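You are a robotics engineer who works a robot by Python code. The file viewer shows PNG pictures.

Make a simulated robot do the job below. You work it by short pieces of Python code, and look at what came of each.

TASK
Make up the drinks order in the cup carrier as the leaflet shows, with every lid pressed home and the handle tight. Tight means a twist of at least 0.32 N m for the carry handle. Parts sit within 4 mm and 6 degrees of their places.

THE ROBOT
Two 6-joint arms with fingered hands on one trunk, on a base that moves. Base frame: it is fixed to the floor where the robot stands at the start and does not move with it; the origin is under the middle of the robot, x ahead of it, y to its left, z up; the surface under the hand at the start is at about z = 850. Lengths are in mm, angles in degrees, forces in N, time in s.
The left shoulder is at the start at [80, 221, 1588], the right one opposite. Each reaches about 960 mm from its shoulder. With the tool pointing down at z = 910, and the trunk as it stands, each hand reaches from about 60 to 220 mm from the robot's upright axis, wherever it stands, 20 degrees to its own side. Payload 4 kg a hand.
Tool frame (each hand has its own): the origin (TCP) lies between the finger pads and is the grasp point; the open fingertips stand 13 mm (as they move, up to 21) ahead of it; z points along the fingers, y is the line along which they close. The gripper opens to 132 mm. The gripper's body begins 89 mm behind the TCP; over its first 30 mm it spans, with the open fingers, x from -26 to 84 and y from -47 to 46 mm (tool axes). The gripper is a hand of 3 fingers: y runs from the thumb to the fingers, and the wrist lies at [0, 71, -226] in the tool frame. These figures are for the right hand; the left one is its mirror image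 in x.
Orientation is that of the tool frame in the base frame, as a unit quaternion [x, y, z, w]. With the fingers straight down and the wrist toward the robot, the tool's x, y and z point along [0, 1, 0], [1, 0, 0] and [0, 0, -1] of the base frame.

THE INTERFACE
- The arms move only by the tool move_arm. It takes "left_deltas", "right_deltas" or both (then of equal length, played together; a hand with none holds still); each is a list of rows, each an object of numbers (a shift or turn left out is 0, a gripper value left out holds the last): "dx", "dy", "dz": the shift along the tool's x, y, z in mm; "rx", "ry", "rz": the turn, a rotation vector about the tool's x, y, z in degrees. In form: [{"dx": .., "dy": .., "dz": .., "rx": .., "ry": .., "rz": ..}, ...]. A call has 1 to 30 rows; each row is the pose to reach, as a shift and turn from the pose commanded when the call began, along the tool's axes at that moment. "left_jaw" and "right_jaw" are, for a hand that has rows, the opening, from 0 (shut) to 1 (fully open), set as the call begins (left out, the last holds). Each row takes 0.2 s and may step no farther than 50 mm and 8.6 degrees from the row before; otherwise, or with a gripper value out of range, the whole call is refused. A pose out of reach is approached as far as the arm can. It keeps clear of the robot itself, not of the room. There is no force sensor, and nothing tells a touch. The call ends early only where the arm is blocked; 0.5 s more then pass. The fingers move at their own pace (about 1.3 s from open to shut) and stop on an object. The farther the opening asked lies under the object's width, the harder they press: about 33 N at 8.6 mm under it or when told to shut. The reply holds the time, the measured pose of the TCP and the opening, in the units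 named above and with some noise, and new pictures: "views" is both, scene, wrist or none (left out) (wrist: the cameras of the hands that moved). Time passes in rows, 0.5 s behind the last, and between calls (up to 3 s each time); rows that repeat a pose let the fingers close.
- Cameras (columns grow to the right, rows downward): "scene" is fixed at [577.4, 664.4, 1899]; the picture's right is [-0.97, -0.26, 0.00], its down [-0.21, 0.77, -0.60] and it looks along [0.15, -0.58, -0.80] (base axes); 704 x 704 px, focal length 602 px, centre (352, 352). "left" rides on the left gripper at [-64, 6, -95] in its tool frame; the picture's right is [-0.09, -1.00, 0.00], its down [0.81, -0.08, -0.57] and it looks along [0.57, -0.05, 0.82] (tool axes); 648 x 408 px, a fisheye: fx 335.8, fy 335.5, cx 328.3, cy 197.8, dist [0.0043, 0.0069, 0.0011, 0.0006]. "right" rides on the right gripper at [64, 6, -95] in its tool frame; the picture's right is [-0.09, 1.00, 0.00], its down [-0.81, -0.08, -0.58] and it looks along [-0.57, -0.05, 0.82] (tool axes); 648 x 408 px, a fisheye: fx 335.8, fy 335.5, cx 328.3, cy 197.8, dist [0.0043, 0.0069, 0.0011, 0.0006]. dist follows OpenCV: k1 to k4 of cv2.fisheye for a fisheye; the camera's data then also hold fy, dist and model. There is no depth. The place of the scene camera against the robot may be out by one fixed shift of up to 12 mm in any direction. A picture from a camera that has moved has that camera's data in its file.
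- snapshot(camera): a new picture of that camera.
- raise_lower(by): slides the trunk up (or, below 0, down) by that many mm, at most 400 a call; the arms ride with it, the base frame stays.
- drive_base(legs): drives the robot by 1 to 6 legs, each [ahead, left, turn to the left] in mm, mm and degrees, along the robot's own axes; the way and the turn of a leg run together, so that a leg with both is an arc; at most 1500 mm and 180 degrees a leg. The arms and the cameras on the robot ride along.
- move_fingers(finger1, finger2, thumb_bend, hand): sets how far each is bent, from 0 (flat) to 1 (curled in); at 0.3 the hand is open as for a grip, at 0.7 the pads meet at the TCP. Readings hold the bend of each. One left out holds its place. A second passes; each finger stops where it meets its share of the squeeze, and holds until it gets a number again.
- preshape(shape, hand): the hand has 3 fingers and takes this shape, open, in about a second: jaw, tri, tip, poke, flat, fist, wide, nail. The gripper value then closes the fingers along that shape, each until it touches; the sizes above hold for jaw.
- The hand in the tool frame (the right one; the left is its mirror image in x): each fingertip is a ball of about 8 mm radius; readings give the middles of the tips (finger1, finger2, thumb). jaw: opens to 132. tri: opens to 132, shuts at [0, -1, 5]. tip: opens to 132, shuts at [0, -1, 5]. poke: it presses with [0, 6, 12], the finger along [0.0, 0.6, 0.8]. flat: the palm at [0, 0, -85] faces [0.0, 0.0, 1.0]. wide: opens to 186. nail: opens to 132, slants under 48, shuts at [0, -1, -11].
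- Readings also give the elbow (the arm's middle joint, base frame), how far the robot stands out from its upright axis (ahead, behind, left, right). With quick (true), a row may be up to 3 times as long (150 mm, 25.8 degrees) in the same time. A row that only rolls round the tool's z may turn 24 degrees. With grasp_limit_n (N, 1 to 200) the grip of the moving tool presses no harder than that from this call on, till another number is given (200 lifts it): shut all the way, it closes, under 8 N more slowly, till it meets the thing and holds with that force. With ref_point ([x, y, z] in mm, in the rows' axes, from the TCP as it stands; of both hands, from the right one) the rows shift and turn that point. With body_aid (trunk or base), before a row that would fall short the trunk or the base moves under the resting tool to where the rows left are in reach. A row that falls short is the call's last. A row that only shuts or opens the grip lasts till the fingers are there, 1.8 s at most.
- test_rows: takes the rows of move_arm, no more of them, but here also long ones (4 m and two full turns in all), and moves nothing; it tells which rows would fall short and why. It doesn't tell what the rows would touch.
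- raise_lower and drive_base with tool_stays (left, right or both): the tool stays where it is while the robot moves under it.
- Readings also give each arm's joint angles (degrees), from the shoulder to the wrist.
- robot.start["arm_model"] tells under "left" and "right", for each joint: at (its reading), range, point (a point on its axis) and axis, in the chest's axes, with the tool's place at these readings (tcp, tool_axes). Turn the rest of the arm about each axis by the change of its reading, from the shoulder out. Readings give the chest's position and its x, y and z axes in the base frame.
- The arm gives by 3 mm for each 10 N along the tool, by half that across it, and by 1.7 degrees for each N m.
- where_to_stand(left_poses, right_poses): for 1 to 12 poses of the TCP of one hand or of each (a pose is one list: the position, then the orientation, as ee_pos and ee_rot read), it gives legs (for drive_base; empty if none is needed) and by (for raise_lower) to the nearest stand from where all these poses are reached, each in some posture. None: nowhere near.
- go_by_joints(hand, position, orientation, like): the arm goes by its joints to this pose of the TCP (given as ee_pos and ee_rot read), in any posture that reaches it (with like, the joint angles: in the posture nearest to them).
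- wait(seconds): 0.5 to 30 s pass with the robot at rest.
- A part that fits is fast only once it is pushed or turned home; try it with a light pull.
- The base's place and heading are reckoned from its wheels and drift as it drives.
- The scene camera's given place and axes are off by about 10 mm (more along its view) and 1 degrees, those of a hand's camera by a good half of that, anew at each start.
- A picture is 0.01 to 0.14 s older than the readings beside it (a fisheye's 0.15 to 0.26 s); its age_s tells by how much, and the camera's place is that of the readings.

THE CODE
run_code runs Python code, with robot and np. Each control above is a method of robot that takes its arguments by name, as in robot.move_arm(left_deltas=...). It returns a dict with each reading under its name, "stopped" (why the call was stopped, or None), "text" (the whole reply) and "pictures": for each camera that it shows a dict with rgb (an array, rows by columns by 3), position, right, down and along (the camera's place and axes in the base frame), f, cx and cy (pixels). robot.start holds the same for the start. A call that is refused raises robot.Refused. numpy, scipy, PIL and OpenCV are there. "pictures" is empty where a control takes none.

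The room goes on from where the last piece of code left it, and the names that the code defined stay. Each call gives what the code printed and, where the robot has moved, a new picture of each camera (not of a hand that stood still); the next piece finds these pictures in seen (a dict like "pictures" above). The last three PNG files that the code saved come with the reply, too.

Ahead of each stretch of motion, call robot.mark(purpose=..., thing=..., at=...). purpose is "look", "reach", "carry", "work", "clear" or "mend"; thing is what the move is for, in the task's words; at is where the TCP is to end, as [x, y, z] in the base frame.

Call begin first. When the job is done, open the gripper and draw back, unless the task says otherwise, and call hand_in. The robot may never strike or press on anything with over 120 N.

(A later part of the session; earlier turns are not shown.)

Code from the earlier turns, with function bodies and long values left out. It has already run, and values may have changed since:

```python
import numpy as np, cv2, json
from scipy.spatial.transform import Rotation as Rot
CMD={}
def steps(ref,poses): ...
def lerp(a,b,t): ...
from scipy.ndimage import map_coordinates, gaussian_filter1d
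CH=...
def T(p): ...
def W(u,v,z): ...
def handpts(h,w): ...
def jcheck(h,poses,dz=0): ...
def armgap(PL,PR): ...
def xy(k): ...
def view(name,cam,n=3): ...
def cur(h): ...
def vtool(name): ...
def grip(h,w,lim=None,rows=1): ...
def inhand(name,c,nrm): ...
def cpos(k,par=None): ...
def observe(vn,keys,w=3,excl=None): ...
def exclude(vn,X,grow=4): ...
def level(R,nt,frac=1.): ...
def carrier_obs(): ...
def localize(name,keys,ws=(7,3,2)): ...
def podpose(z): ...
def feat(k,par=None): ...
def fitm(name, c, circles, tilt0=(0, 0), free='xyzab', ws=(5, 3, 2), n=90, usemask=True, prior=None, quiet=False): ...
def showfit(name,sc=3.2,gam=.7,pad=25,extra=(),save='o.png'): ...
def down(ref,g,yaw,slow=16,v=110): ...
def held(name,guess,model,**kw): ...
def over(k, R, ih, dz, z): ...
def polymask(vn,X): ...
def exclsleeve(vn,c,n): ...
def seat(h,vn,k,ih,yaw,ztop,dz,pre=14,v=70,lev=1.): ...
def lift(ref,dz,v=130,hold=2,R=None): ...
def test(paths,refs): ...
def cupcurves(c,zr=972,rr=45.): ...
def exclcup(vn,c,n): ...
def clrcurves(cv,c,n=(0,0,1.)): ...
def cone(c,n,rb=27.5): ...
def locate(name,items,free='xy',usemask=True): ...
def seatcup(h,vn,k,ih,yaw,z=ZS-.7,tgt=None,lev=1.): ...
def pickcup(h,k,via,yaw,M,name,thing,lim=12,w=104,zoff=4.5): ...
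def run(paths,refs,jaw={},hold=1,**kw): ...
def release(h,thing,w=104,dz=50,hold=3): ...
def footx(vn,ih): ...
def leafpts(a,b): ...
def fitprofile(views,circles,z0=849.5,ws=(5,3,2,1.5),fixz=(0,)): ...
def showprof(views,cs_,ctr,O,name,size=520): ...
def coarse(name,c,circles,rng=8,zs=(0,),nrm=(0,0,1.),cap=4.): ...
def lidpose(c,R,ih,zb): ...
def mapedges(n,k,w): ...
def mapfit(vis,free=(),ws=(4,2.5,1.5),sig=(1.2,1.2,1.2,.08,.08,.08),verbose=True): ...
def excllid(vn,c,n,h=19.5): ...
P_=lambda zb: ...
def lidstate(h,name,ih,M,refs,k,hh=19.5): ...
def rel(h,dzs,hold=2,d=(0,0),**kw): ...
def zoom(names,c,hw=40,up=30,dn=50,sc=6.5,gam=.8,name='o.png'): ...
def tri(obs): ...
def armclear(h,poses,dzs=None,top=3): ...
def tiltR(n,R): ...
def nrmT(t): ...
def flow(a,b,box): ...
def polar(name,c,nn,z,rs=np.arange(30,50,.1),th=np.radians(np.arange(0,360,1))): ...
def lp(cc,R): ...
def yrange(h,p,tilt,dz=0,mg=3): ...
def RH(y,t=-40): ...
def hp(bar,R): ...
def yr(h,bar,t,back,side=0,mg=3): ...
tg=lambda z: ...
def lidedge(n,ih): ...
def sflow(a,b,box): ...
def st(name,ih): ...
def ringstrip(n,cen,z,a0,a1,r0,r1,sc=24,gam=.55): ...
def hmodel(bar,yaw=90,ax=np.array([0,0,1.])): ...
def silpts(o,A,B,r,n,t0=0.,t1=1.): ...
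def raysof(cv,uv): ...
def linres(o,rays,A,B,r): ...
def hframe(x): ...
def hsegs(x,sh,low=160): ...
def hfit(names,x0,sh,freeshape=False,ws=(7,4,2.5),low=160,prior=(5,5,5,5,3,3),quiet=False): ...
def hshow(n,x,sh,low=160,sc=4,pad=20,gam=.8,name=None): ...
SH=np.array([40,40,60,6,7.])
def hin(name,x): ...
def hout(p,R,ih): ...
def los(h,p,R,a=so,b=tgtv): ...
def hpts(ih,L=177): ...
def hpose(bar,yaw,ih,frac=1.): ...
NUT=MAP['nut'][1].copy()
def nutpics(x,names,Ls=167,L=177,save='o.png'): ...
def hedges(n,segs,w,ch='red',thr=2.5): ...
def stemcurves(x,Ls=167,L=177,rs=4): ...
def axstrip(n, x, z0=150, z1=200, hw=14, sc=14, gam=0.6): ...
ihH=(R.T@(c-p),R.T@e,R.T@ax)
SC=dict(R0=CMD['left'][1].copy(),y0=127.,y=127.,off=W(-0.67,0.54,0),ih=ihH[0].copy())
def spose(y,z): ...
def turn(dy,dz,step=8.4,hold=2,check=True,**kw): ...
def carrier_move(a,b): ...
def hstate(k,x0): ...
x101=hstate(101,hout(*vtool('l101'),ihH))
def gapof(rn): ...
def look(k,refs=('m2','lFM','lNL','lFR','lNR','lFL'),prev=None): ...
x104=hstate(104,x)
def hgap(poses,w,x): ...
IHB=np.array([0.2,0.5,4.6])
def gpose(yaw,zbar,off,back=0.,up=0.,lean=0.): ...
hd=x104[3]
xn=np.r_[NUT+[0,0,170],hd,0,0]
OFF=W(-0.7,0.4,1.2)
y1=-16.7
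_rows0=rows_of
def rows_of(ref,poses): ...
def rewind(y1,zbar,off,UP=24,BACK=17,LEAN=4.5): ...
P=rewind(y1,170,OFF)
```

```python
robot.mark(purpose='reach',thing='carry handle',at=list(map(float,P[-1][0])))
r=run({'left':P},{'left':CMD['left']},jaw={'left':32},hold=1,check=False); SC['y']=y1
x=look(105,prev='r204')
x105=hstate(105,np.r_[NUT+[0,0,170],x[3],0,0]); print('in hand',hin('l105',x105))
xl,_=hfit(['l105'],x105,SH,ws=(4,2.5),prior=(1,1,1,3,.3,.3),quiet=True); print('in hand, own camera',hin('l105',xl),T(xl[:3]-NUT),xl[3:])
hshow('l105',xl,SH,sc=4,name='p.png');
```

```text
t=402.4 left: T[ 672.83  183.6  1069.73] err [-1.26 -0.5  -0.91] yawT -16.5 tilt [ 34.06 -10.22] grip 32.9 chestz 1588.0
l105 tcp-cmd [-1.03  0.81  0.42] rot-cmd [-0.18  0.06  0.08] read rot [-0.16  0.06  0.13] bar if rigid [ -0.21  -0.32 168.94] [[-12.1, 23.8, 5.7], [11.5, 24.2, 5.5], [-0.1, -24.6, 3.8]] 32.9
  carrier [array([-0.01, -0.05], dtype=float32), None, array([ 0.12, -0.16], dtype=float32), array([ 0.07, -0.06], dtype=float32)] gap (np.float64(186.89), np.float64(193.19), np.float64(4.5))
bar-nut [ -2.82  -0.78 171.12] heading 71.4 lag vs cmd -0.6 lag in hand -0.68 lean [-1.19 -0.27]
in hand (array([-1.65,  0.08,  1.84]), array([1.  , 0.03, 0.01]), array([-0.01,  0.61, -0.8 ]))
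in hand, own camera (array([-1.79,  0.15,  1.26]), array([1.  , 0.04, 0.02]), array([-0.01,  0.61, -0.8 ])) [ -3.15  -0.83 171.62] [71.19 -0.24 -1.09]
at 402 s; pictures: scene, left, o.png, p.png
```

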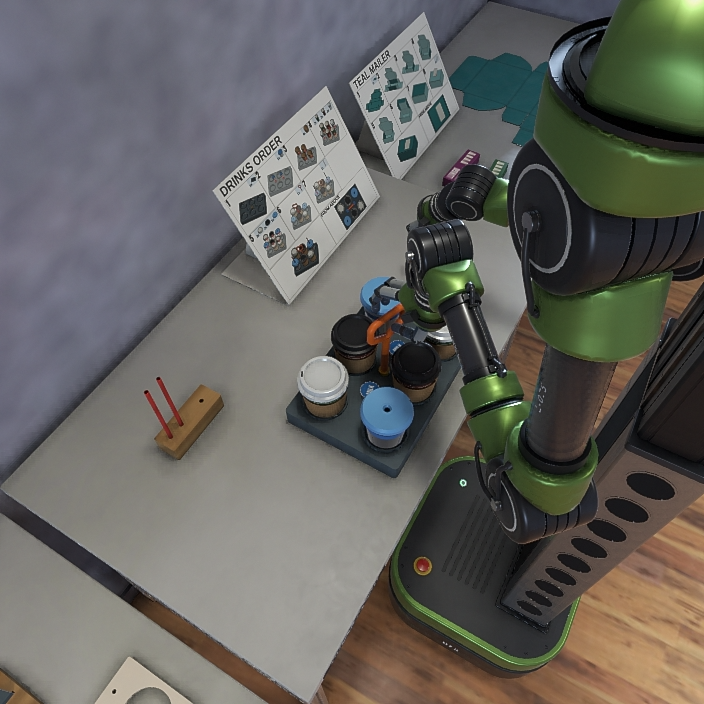

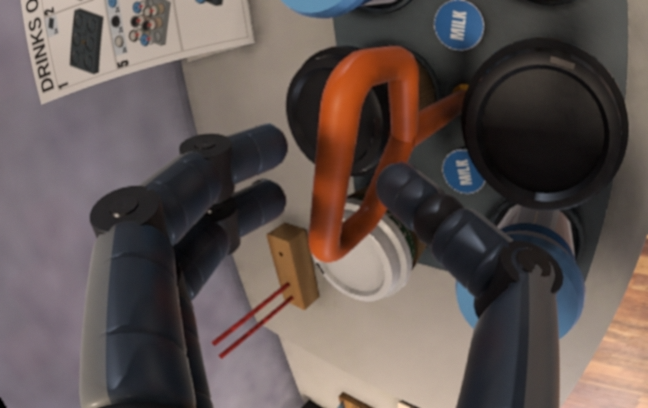

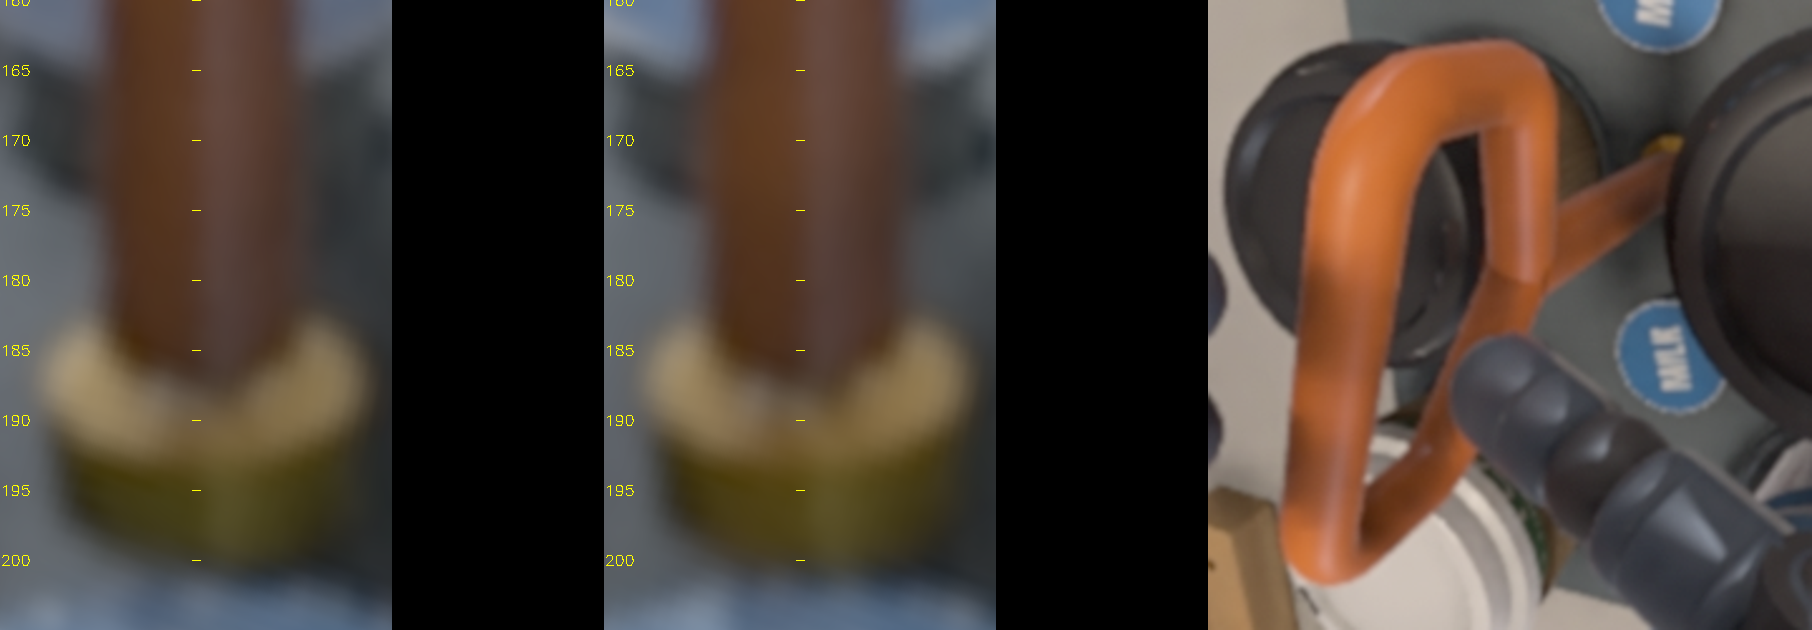

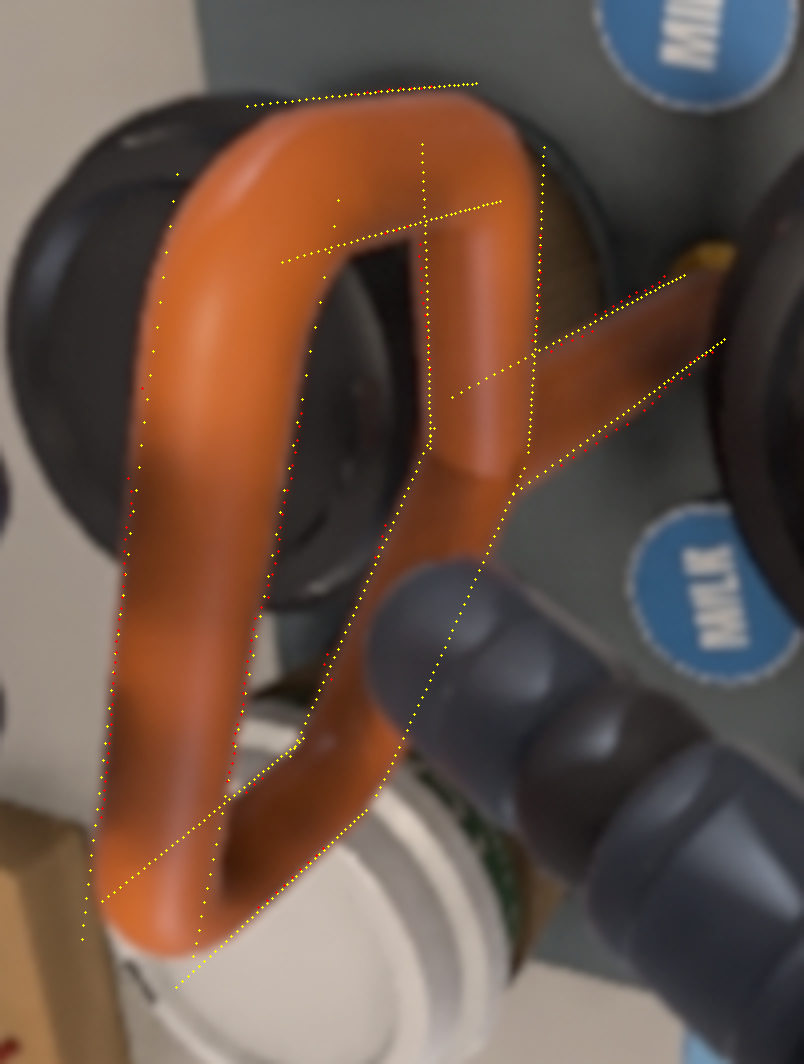

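```python
CH['red']=lambda f:(f[...,0]-.6*f[...,1]-.4*f[...,2])*.9
for n in ('l94','l95','l98'):
    xl,_=hfit([n],hout(*vtool(n),ihH),SH,ws=(7,4,2.5),prior=(3,3,3,3,2,2),quiet=True); print(n,hin(n,xl)[0])
for k in (101,104,105):
    x0=np.r_[NUT+[0,0,170],{101:x101,104:x104,105:x105}[k][3],0,0]
    xl,_=hfit(['l%d'%k],x0,SH,ws=(7,4,2.5),prior=(2,2,2,3,1,1),quiet=True); print(k,'left only',hin('l%d'%k,xl)[0],T(xl[:3]-NUT),xl[3:])
    xs,_=hfit(['s%d'%(k+100)],x0,SH,ws=(2.5,2),prior=(3,3,.3,3,1,1),quiet=True); print(k,'scene only',T(xs[:3]-NUT),xs[3:])
hfit(['l105'],x0,SH,ws=(7,4,2.5),prior=(2,2,2,3,1,1),quiet=True)
hshow('l105',xl,SH,sc=4,name='p.png');
```

```text
l94 [-0.18 -0.8   2.21]
l95 [0.53 1.35 4.26]
l98 [0.12 0.89 3.02]
101 left only [-1.61  2.11 -0.48] [  4.03  -0.65 175.73] [-145.42    1.03    1.3 ]
101 scene only [ -0.37   1.52 170.01] [-143.96   -0.19   -0.1 ]
104 left only [-1.33  1.82  1.62] [  3.13   2.11 172.52] [-108.28    0.2     1.35]
104 scene only [  0.28   2.58 170.  ] [-106.94    0.39    0.6 ]
105 left only [-0.8   0.29  2.05] [ -2.3   -0.05 171.09] [71.98 -0.27 -0.93]
105 scene only [  0.82   3.68 169.96] [74.52  0.46  1.  ]
at 402 s; pictures: p.png
```

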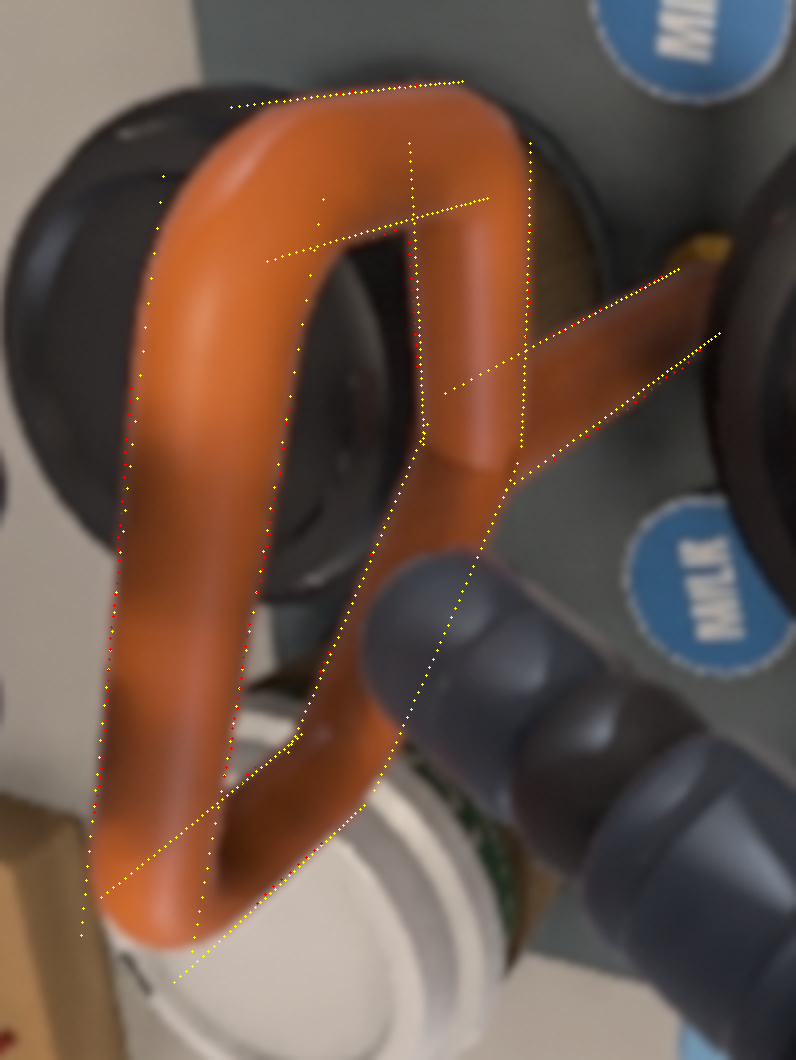

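```python
r=grip('left',0,14,rows=2)
SC['ih']=IHB.copy(); SC['off']=W(-1.0,0.7,0)
r=turn(-92,-0.6)
x=look(106,prev='r205'); x[3]+=4; x106=hstate(106,x)
```

```text
t 404.0 grip 7.3 tips [[-11.5, 11.3, 4.8], [12.7, 10.7, 5.5], [0.1, -12.3, 3.7]] pos [ 672.09  183.19 1070.  ] None
12 margin 5 maxstep 11 elbow z 1212 q [ -21.   -7.    0.  116.   -2. -110.  -89.] gap 121
t=406.9 left: T[ 677.29  186.72 1070.3 ] err [-1.11  0.52  0.26] yawT -108.8 tilt [-11.59 -33.58] grip 7.3 chestz 1588.0
l106 tcp-cmd [-1.47  0.35  0.87] rot-cmd [-0.04  0.31  0.86] read rot [ 0.01  0.18 -0.04] bar if rigid [ -1.16  -0.48 168.81] [[-11.5, 11.3, 4.8], [11.5, 9.7, 4.7], [-0.2, -13.6, 3.6]] 7.3
  carrier [array([ 0.  , -0.17], dtype=float32), array([-7.23,  3.04], dtype=float32), None, array([0.38, 1.05], dtype=float32)] gap (np.float64(186.89), np.float64(192.97), np.float64(4.29))
bar-nut [ -0.82   2.13 170.09] heading -13.3 lag vs cmd 6.69 lag in hand 5.83 lean [-0.16  0.86]
at 407 s; pictures: scene, left, o.png
```

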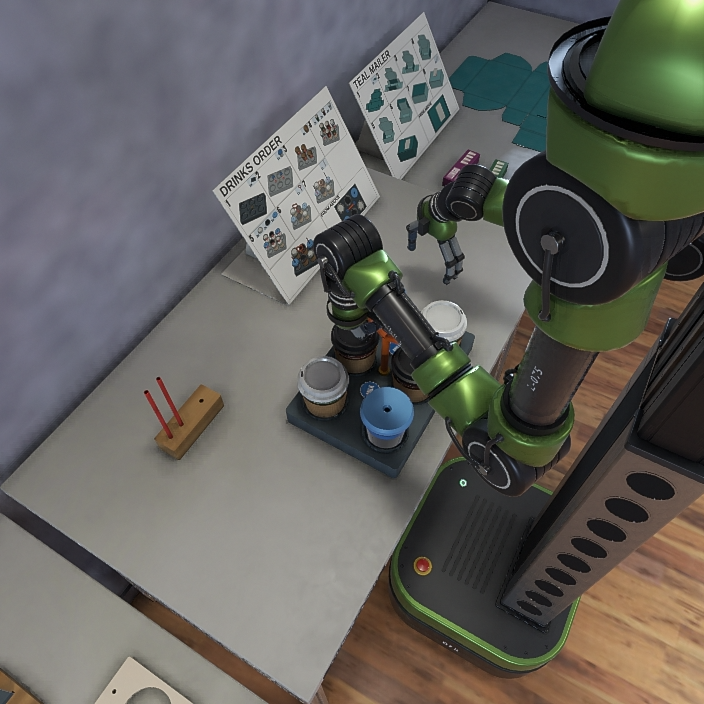

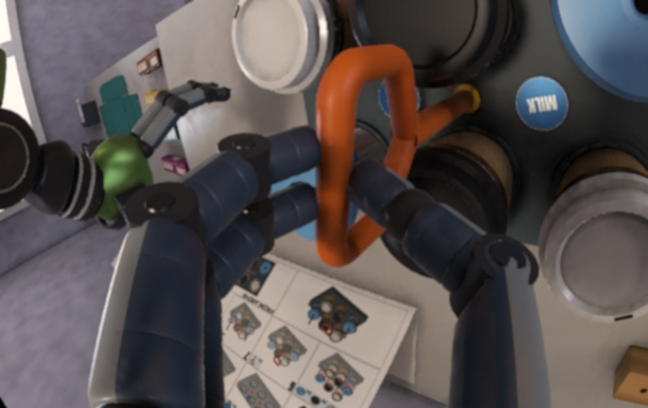

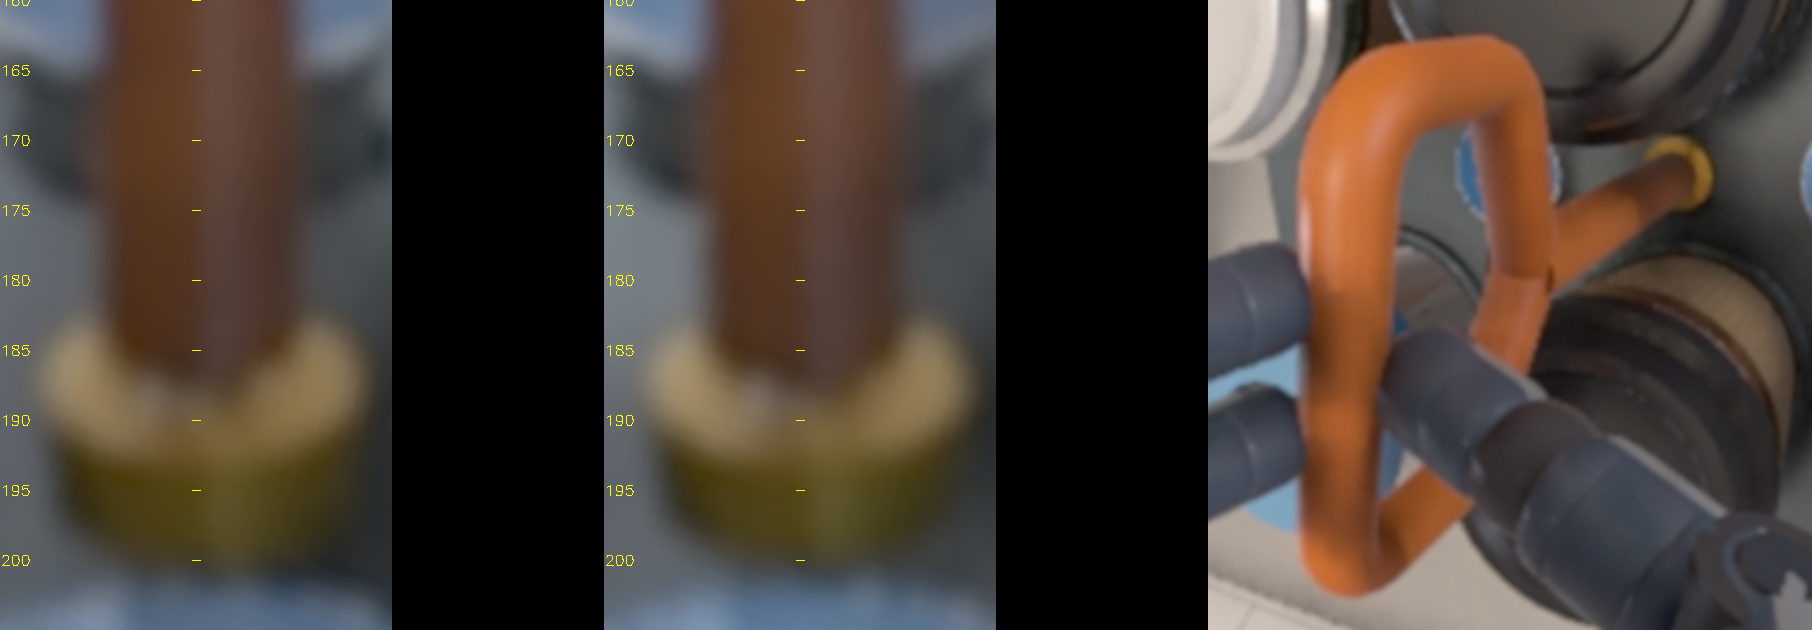

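```python
r=turn(-203-SC['y'],-0.5)
x=look(107,prev='r206'); x[3]+=5; x107=hstate(107,x)
```

```text
13 margin 2 maxstep 8 elbow z 1212 q [ -33.    8.    0.   99.   -0. -106. -170.] gap 129
t=410.0 left: T[ 680.48  182.84 1068.8 ] err [-0.16  0.86 -0.75] yawT 157.1 tilt [-32.93  13.94] grip 6.8 chestz 1588.0
l107 tcp-cmd [-0.68  2.11  1.31] rot-cmd [-0.06  0.17  0.84] read rot [0.22 0.12 0.14] bar if rigid [  0.23   2.09 168.74] [[-11.4, 12.2, 6.1], [12.0, 10.6, 6.4], [0.0, -13.1, 4.0]] 6.8
  carrier [array([ 0.02, -0.12], dtype=float32), array([-0.38,  0.7 ], dtype=float32), array([-0.3 ,  0.52], dtype=float32), array([ 0.09, -0.05], dtype=float32)] gap (np.float64(187.24), np.float64(193.04), np.float64(4.0))
bar-nut [  1.49   1.76 169.13] heading -107.4 lag vs cmd 6.9 lag in hand 6.06 lean [0.74 0.23]
at 410 s; pictures: scene, left, o.png
```

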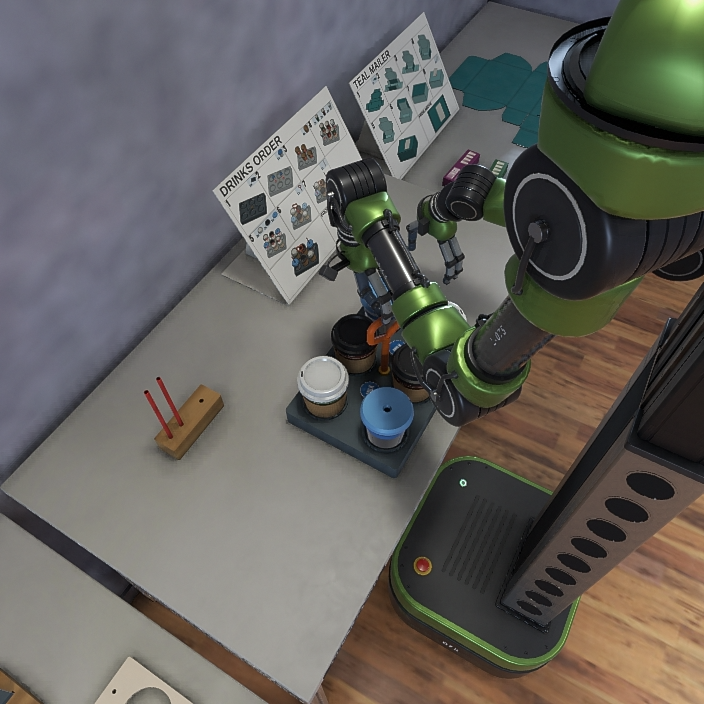

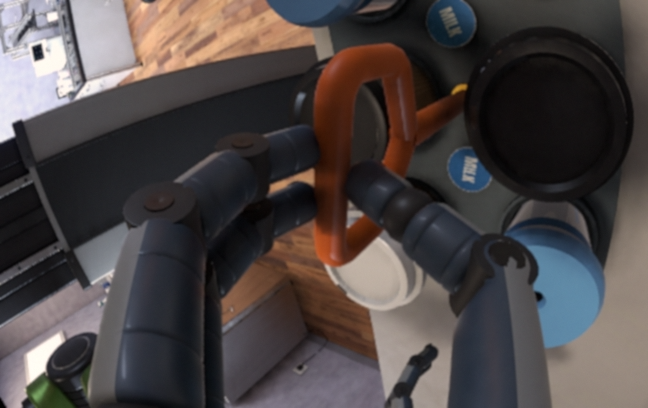

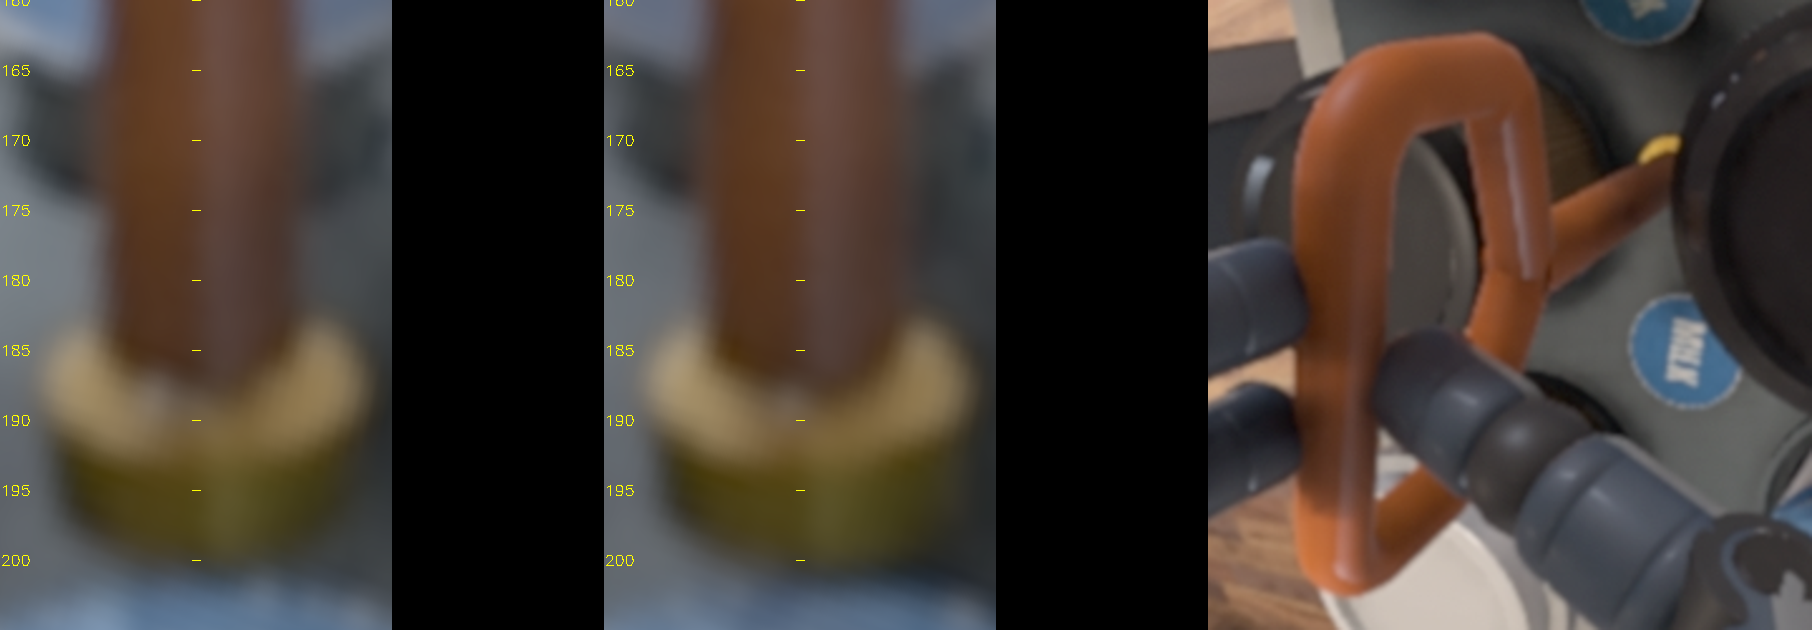

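```python
KK=[108]; TOT=[503]; HD=[x107[3]]
def chk(loaded=True):
    k=KK[0]; KK[0]+=1; x=look(k,prev='r%d'%(k+99)); x[3]+=5 if loaded else 0; xs=hstate(k,x)
    lag=(xs[3]-hout(*vtool('l%d'%k),ihH)[3]+180)%360-180
    TOT[0]+=-((xs[3]-HD[0]+ (135 if loaded else 90))%180-(135 if loaded else 90)); HD[0]=xs[3]; print('  total',round(TOT[0])); return xs,lag
def regrip(zbar):
    y1=((HD[0]-hout(*gpose(0,170,W(0,0,0)),ihH)[3]-1+90)%180)-90
    P=rewind(y1,zbar,OFF); g=hgap([(p+OFF,R) for p,R in P],32,np.r_[NUT+[0,0,zbar],HD[0],0,0])[1]; print('regrip at',round(y1,1),len(P),'gap',g); assert g>5.5
    robot.mark(purpose='reach',thing='carry handle',at=list(map(float,P[-1][0])))
    run({'left':P},{'left':CMD['left']},jaw={'left':32},hold=min(2,30-len(P))); SC['y']=y1
    k=KK[0]; chk(False); s=[sflow('l105','l%d'%k,b) for b in ((335,42,420,75),(305,225,345,265))]; print('  vs first regrip',s); return s
OFF=W(-0.9,0.6,0.6)
s=regrip(169.3)
```

```text
regrip at -17.1 29 gap 7.1
t=416.2 left: T[ 673.57  184.88 1070.21] err [-0.72  0.96 -0.33] yawT -17.2 tilt [ 33.88 -10.36] grip 31.8 chestz 1588.0
l108 tcp-cmd [-2.    1.84  2.74] rot-cmd [-0.    0.16  0.  ] read rot [-0.    0.22  0.08] bar if rigid [ -0.99   0.52 171.16] [[-11.9, 23.5, 5.6], [12.0, 24.3, 5.3], [0.0, -24.5, 3.2]] 31.8
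  carrier [array([-0.01, -0.1 ], dtype=float32), array([ 0.71, -2.62], dtype=float32), array([ 0.08, -0.14], dtype=float32), array([ 0.04, -0.07], dtype=float32)] gap (np.float64(187.53), np.float64(193.19), np.float64(3.86))
bar-nut [ -1.92   0.06 170.12] heading 71.7 lag vs cmd 0.08 lag in hand 0.08 lean [-0.96  0.02]
  total 504
  vs first regrip [(array([ 0.67, -2.44], dtype=float32), 0.96), (array([ 1.19, -4.54], dtype=float32), 0.944)]
at 416 s; pictures: scene, left, o.png
```

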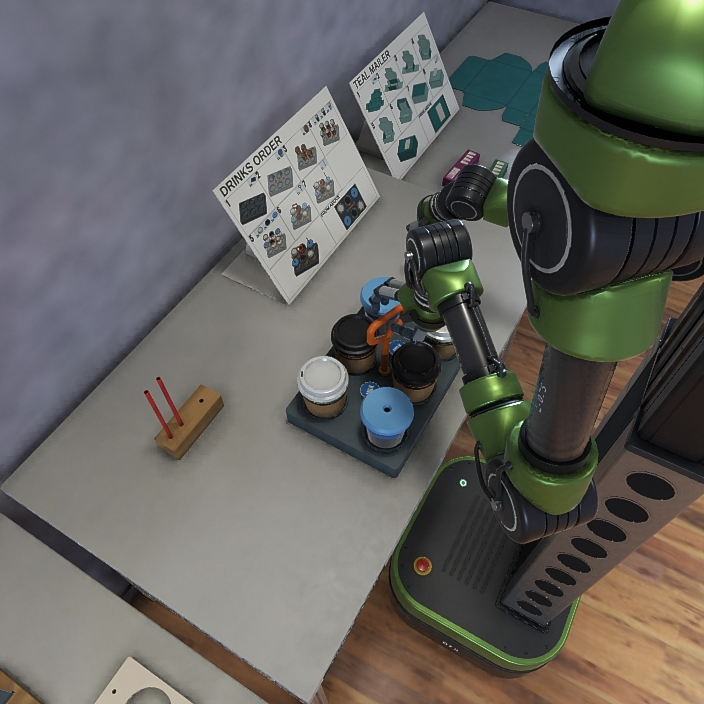

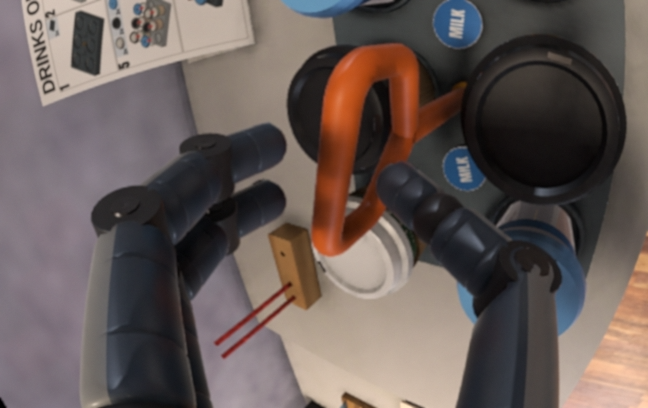

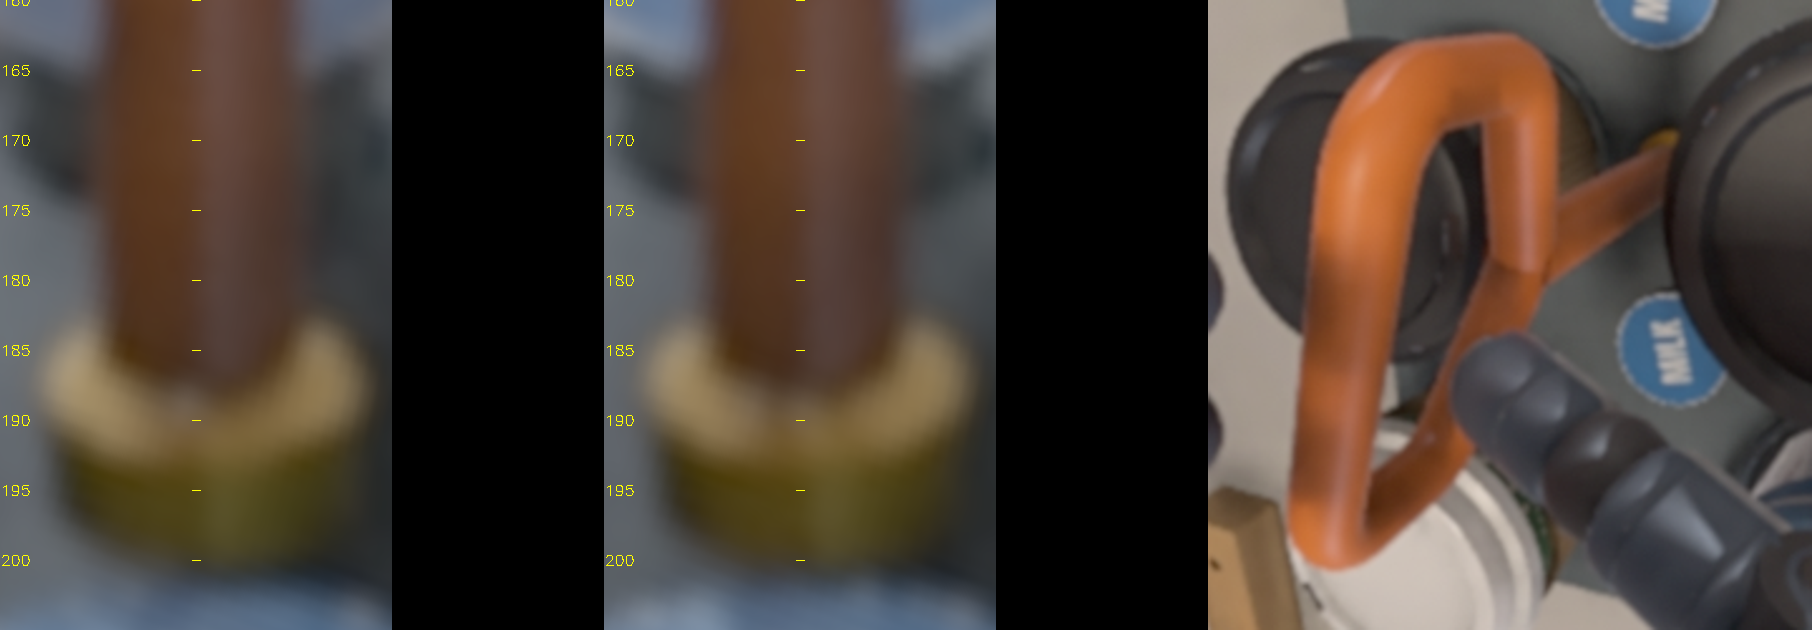

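```python
def stroke(steps_,lim=14):
    for dy in steps_:
        if dy is None: dy=-203-SC['y']
        turn(dy,dy/360*1.3); xs,lag=chk()
        if lag>10: print('LAG',lag); return False
    return True
r=grip('left',0,14,rows=2)
ok=stroke([-92,None])
```

```text
t 418.0 grip 8.4 tips [[-11.6, 10.4, 5.6], [12.6, 11.3, 4.9], [-0.8, -14.2, 3.8]] pos [ 673.03  185.1  1070.4 ] None
12 margin 5 maxstep 11 elbow z 1212 q [ -21.   -7.    0.  116.   -2. -110.  -89.] gap 121
t=421.0 left: T[ 678.66  186.21 1069.35] err [ 0.23  0.01 -0.86] yawT -109.1 tilt [-11.73 -33.42] grip 8.4 chestz 1588.0
l109 tcp-cmd [-1.02 -0.    0.97] rot-cmd [0.06 0.3  0.29] read rot [ 0.3   0.13 -0.16] bar if rigid [ -0.74  -0.81 169.07] [[-11.6, 10.4, 5.6], [12.2, 10.6, 4.9], [-0.8, -14.2, 3.8]] 8.4
  carrier [array([-0.01, -0.2 ], dtype=float32), array([-7.31,  3.16], dtype=float32), None, array([0.47, 1.14], dtype=float32)] gap (np.float64(182.59), np.float64(193.26), np.float64(8.87))
bar-nut [ -1.02   2.34 170.57] heading -16.3 lag vs cmd 4.14 lag in hand 3.85 lean [-0.15  0.77]
  total 592
13 margin 2 maxstep 8 elbow z 1212 q [ -33.    8.    0.   99.   -0. -106. -170.] gap 129
t=424.5 left: T[ 680.63  182.41 1069.71] err [-0.    0.42 -0.16] yawT 156.9 tilt [-32.77  14.16] grip 8.5 chestz 1588.0
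l110 tcp-cmd [-1.09  1.36  1.04] rot-cmd [ 0.02  0.11 -0.19] read rot [ 0.28 -0.01 -0.17] bar if rigid [ -0.14   1.4  168.8 ] [[-11.6, 10.4, 5.6], [12.2, 10.6, 4.9], [-0.2, -13.1, 4.5]] 8.5
  carrier [array([-0.01, -0.15], dtype=float32), array([-0.4 ,  0.53], dtype=float32), array([-0.32,  0.47], dtype=float32), array([ 0.05, -0.09], dtype=float32)] gap (np.float64(189.32), np.float64(193.19), np.float64(2.07))
bar-nut [  1.46   1.56 168.46] heading -109.5 lag vs cmd 4.8 lag in hand 4.99 lean [0.75 0.32]
  total 685
at 425 s; pictures: scene, left, o.png
```

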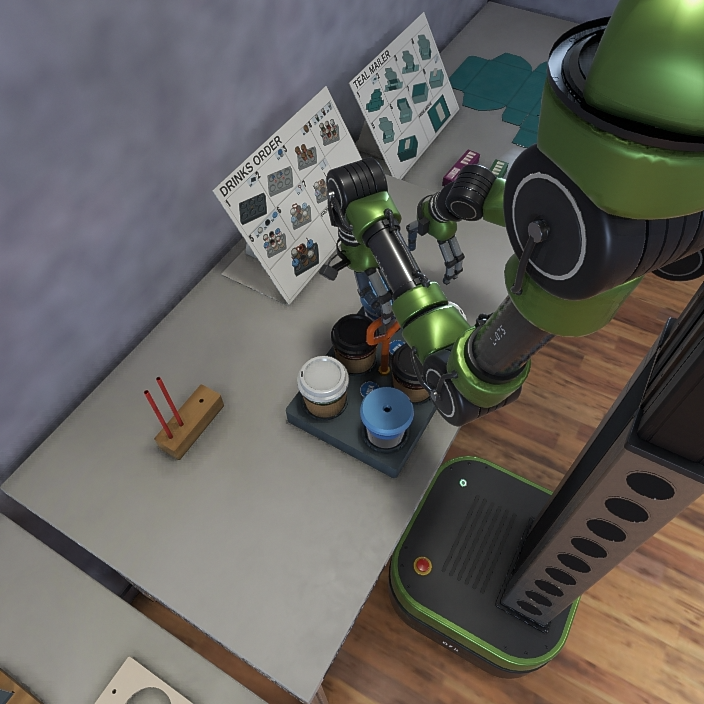

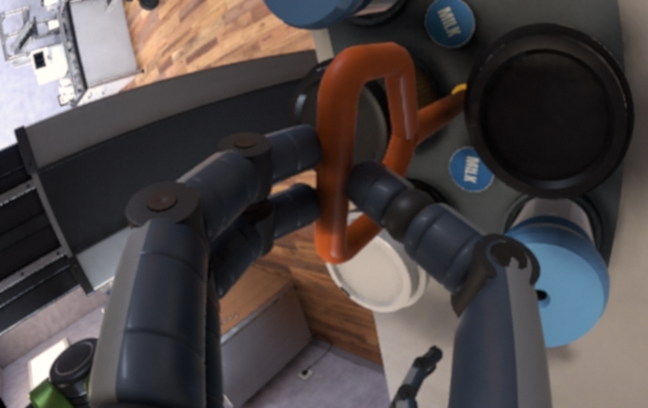

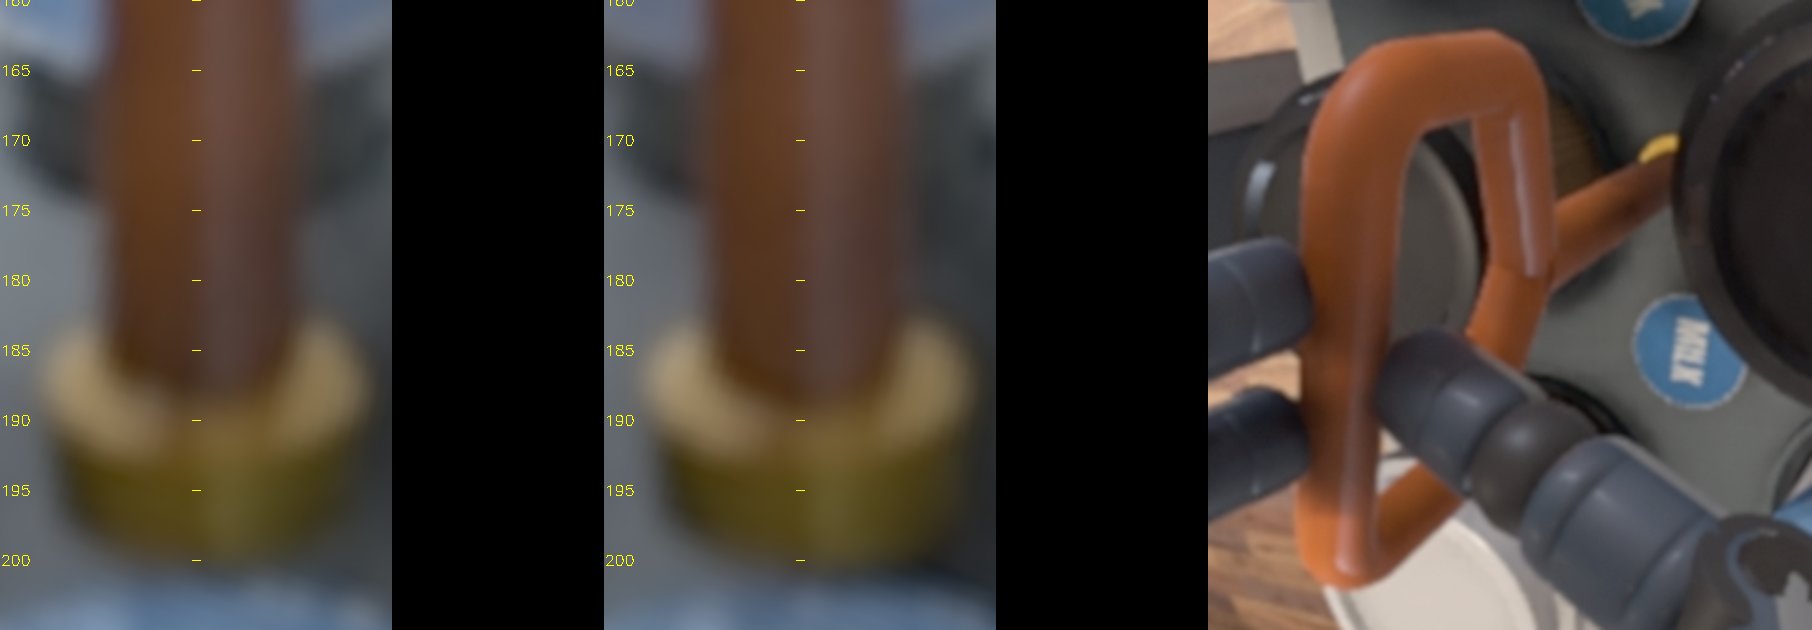

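```python
def gapof(rn):
    xv=np.r_[NUT+[0,0,186.9],0,0,0]; im,f,*_=axstrip(rn,xv,175,205); z=np.linspace(175,205,f.shape[0]); pr=f[:,14*14-20:14*14+30].mean(1)
    g=gaussian_filter1d(pr[:,1]/pr.sum(1),7,order=1); m=(z>184)&(z<192.5); ze=z[m][np.argmax(g[m])]
    y=gaussian_filter1d(pr[:,0],6,order=1); m=(z>191.5)&(z<196); zn=z[m][np.argmin(y[m])]
    return float(round(ze,2)),float(round(zn,2))
print([gapof('r%d'%k) for k in range(201,211)])
s=regrip(168.8)
r=grip('left',0,14,rows=2)
ok=stroke([-80,None])
```

```text
[(185.67, 193.26), (186.24, 193.33), (186.81, 193.11), (186.96, 193.04), (187.1, 193.11), (187.32, 192.9), (187.32, 193.04), (187.6, 193.11), (187.96, 193.19), (188.68, 193.19)]
regrip at -19.2 29 gap 7.2
t=430.7 left: T[ 673.86  184.39 1069.64] err [-0.46  0.36 -0.4 ] yawT -19.3 tilt [ 33.64 -11.33] grip 32.9 chestz 1588.0
l111 tcp-cmd [-1.67  1.32  2.81] rot-cmd [ 0.22 -0.03  0.14] read rot [ 0.18 -0.    0.09] bar if rigid [ -0.67   0.02 170.73] [[-11.6, 24.2, 5.3], [11.7, 23.6, 5.3], [0.1, -24.9, 3.4]] 32.9
  carrier [array([-0.03, -0.11], dtype=float32), array([-0.85, -0.76], dtype=float32), array([ 0.04, -0.13], dtype=float32), array([ 0.02, -0.09], dtype=float32)] gap (192.47, 192.97)
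bar-nut [ -1.85   0.05 169.41] heading 69.9 lag vs cmd 0.46 lag in hand 0.31 lean [-0.95  0.04]
  total 686
  vs first regrip [(array([ 1.71, -1.74], dtype=float32), 0.938), (array([ 4.49, -4.5 ], dtype=float32), 0.904)]
t 432.4 grip 9.3 tips [[-11.7, 11.2, 4.6], [12.4, 10.4, 4.9], [-0.3, -12.9, 3.0]] pos [ 673.06  184.59 1070.6 ] None
11 margin 5 maxstep 11 elbow z 1212 q [ -22.   -9.    0.  118.   -2. -110.  -79.] gap 124
t=435.3 left: T[ 677.3   186.79 1069.33] err [-0.58  0.49 -0.43] yawT -99.1 tilt [ -5.66 -35.05] grip 10.0 chestz 1588.0
l112 tcp-cmd [-1.33  0.59  1.09] rot-cmd [0.14 0.07 0.19] read rot [0.09 0.17 0.11] bar if rigid [ -1.02  -0.32 168.71] [[-11.7, 11.2, 4.6], [12.2, 10.6, 3.7], [-0.3, -12.9, 3.0]] 10.0
  carrier [array([-0.04, -0.11], dtype=float32), array([-6.89,  3.27], dtype=float32), None, array([-0.03,  0.69], dtype=float32)] gap (188.39, 192.97)
bar-nut [ -1.45   2.89 170.87] heading -5.6 lag vs cmd 4.89 lag in hand 4.69 lean [-0.5   1.18]
  total 761
14 margin 2 maxstep 8 elbow z 1212 q [ -33.    8.    0.   99.   -0. -106. -170.] gap 129
t=438.6 left: T[ 681.02  182.5  1068.97] err [ 0.39  0.51 -0.4 ] yawT 157.2 tilt [-32.7   13.86] grip 9.5 chestz 1588.0
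l113 tcp-cmd [-0.51  1.94  1.41] rot-cmd [-0.11 -0.09  0.61] read rot [ 0.18 -0.16  0.34] bar if rigid [  0.43   1.93 168.66] [[-11.7, 11.2, 4.6], [11.6, 11.1, 3.6], [-0.3, -12.9, 3.0]] 9.5
  carrier [array([-0.03, -0.22], dtype=float32), array([-0.98,  0.02], dtype=float32), array([-0.32,  0.41], dtype=float32), array([ 0.03, -0.12], dtype=float32)] gap (189.03, 193.33)
bar-nut [  1.34   1.71 167.78] heading -108.5 lag vs cmd 5.79 lag in hand 5.18 lean [0.67 0.26]
  total 864
at 439 s; pictures: scene, o.png
```

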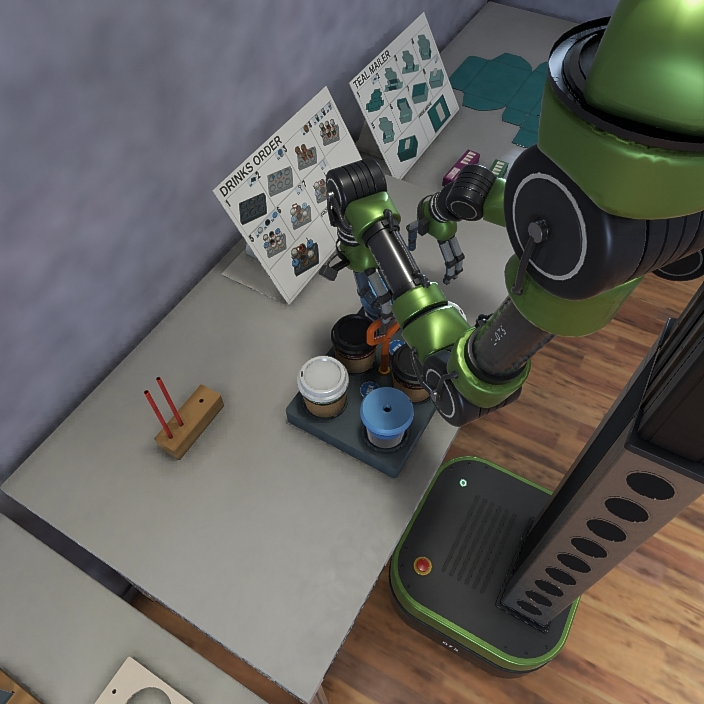

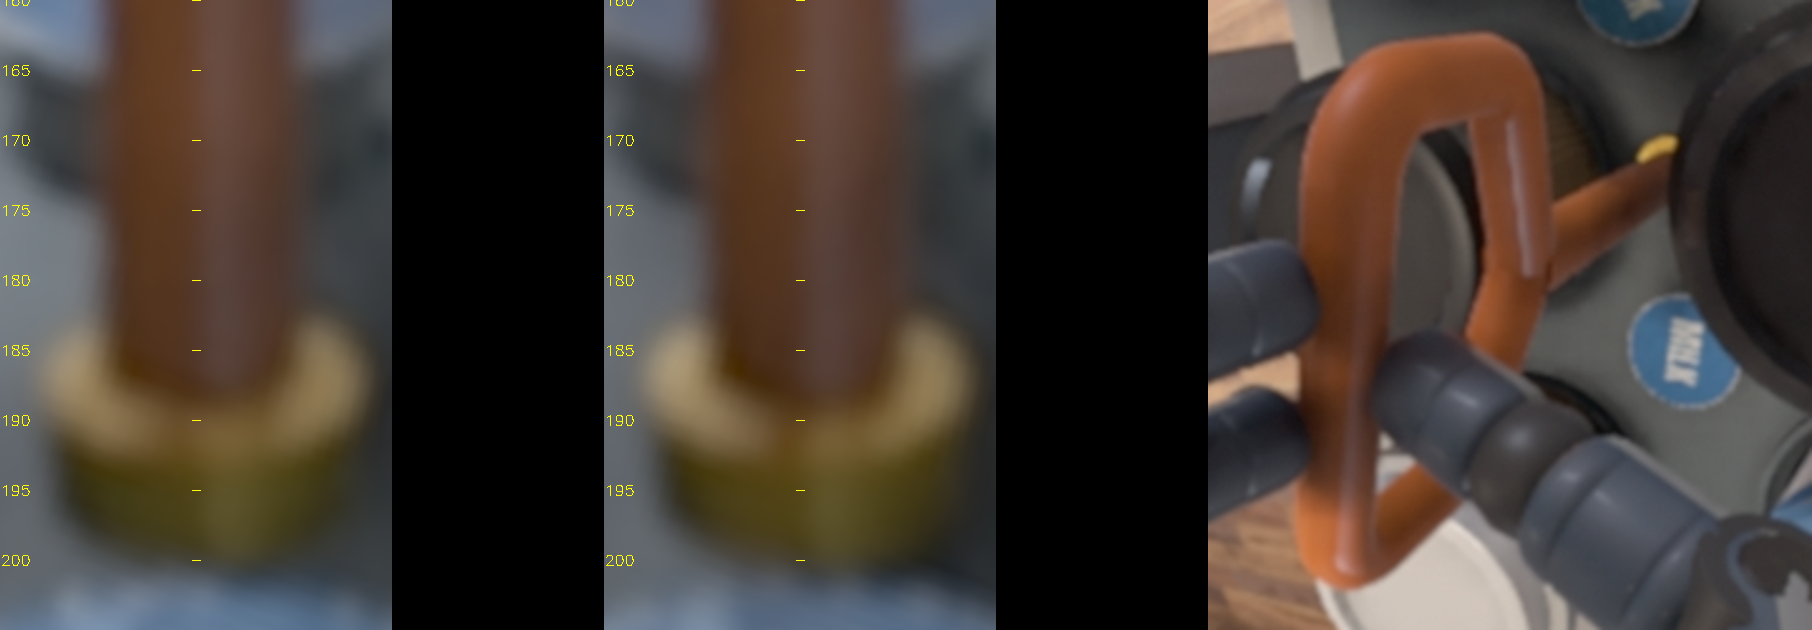

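```python
s=regrip(168.2)
r=grip('left',0,14,rows=2)
ok=stroke([-92,None])
```

```text
regrip at -18.2 29 gap 7.1
t=444.7 left: T[ 674.49  183.78 1069.24] err [ 0.18 -0.21 -0.21] yawT -18.4 tilt [ 33.95 -10.78] grip 31.1 chestz 1588.0
l114 tcp-cmd [-1.42  1.68  2.6 ] rot-cmd [ 0.22 -0.12  0.08] read rot [ 0.26 -0.15  0.12] bar if rigid [ -0.4    0.37 169.93] [[-11.5, 24.4, 6.4], [11.8, 23.1, 4.8], [0.0, -24.8, 4.3]] 31.1
  carrier [array([-0.01, -0.18], dtype=float32), array([ 0.11, -2.25], dtype=float32), array([ 0.06, -0.2 ], dtype=float32), array([ 0.01, -0.14], dtype=float32)] gap (188.75, 192.97)
bar-nut [ -2.1    0.01 168.76] heading 70.7 lag vs cmd 0.25 lag in hand 0.17 lean [-1.03  0.03]
  total 865
  vs first regrip [(array([ 2.83, -2.86], dtype=float32), 0.951), (array([ 3.29, -4.55], dtype=float32), 0.909)]
t 446.5 grip 7.7 tips [[-12.3, 10.9, 5.2], [11.7, 10.4, 4.5], [1.3, -14.3, 4.1]] pos [ 674.64  182.94 1069.5 ] None
12 margin 5 maxstep 11 elbow z 1212 q [ -21.   -7.    0.  116.   -2. -109.  -90.] gap 123
t=449.3 left: T[ 677.2   186.07 1068.82] err [-1.29 -0.12 -0.29] yawT -110.3 tilt [-12.32 -33.25] grip 7.5 chestz 1588.0
l115 tcp-cmd [-0.37 -1.06 -0.45] rot-cmd [-0.06  0.28  0.31] read rot [ 0.33  0.15 -0.06] bar if rigid [ -0.09  -1.86 166.55] [[-12.5, 12.1, 6.3], [11.7, 10.4, 4.5], [1.3, -14.3, 4.1]] 7.5
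  carrier [array([-0.03, -0.33], dtype=float32), array([-6.83,  3.74], dtype=float32), None, array([0.31, 0.94], dtype=float32)] gap (189.68, 193.4)
bar-nut [ -0.     0.95 167.69] heading -16.5 lag vs cmd 5.03 lag in hand 4.72 lean [-0.04  1.06]
  total 952
13 margin 2 maxstep 7 elbow z 1212 q [ -33.    8.    0.   99.   -0. -106. -170.] gap 129
t=452.4 left: T[ 680.94  180.88 1068.96] err [ 0.31 -1.1   0.19] yawT 156.6 tilt [-32.74  14.07] grip 7.6 chestz 1587.4
l116 tcp-cmd [ 0.5  -0.75  0.6 ] rot-cmd [ 0.08  0.19 -0.38] read rot [ 0.12  0.18 -0.2 ] bar if rigid [  1.46  -0.7  167.26] [[-12.5, 12.1, 6.3], [11.7, 10.4, 4.5], [1.3, -14.3, 4.1]] 7.6
  carrier [array([-0.01, -0.21], dtype=float32), array([-0.58,  0.18], dtype=float32), array([-0.35,  0.38], dtype=float32), array([ 0.05, -0.2 ], dtype=float32)] gap (189.39, 193.4)
bar-nut [  2.39  -0.78 165.77] heading -109.1 lag vs cmd 5.22 lag in hand 5.6 lean [0.56 0.45]
  total 1045
at 452 s; pictures: scene, o.png
```

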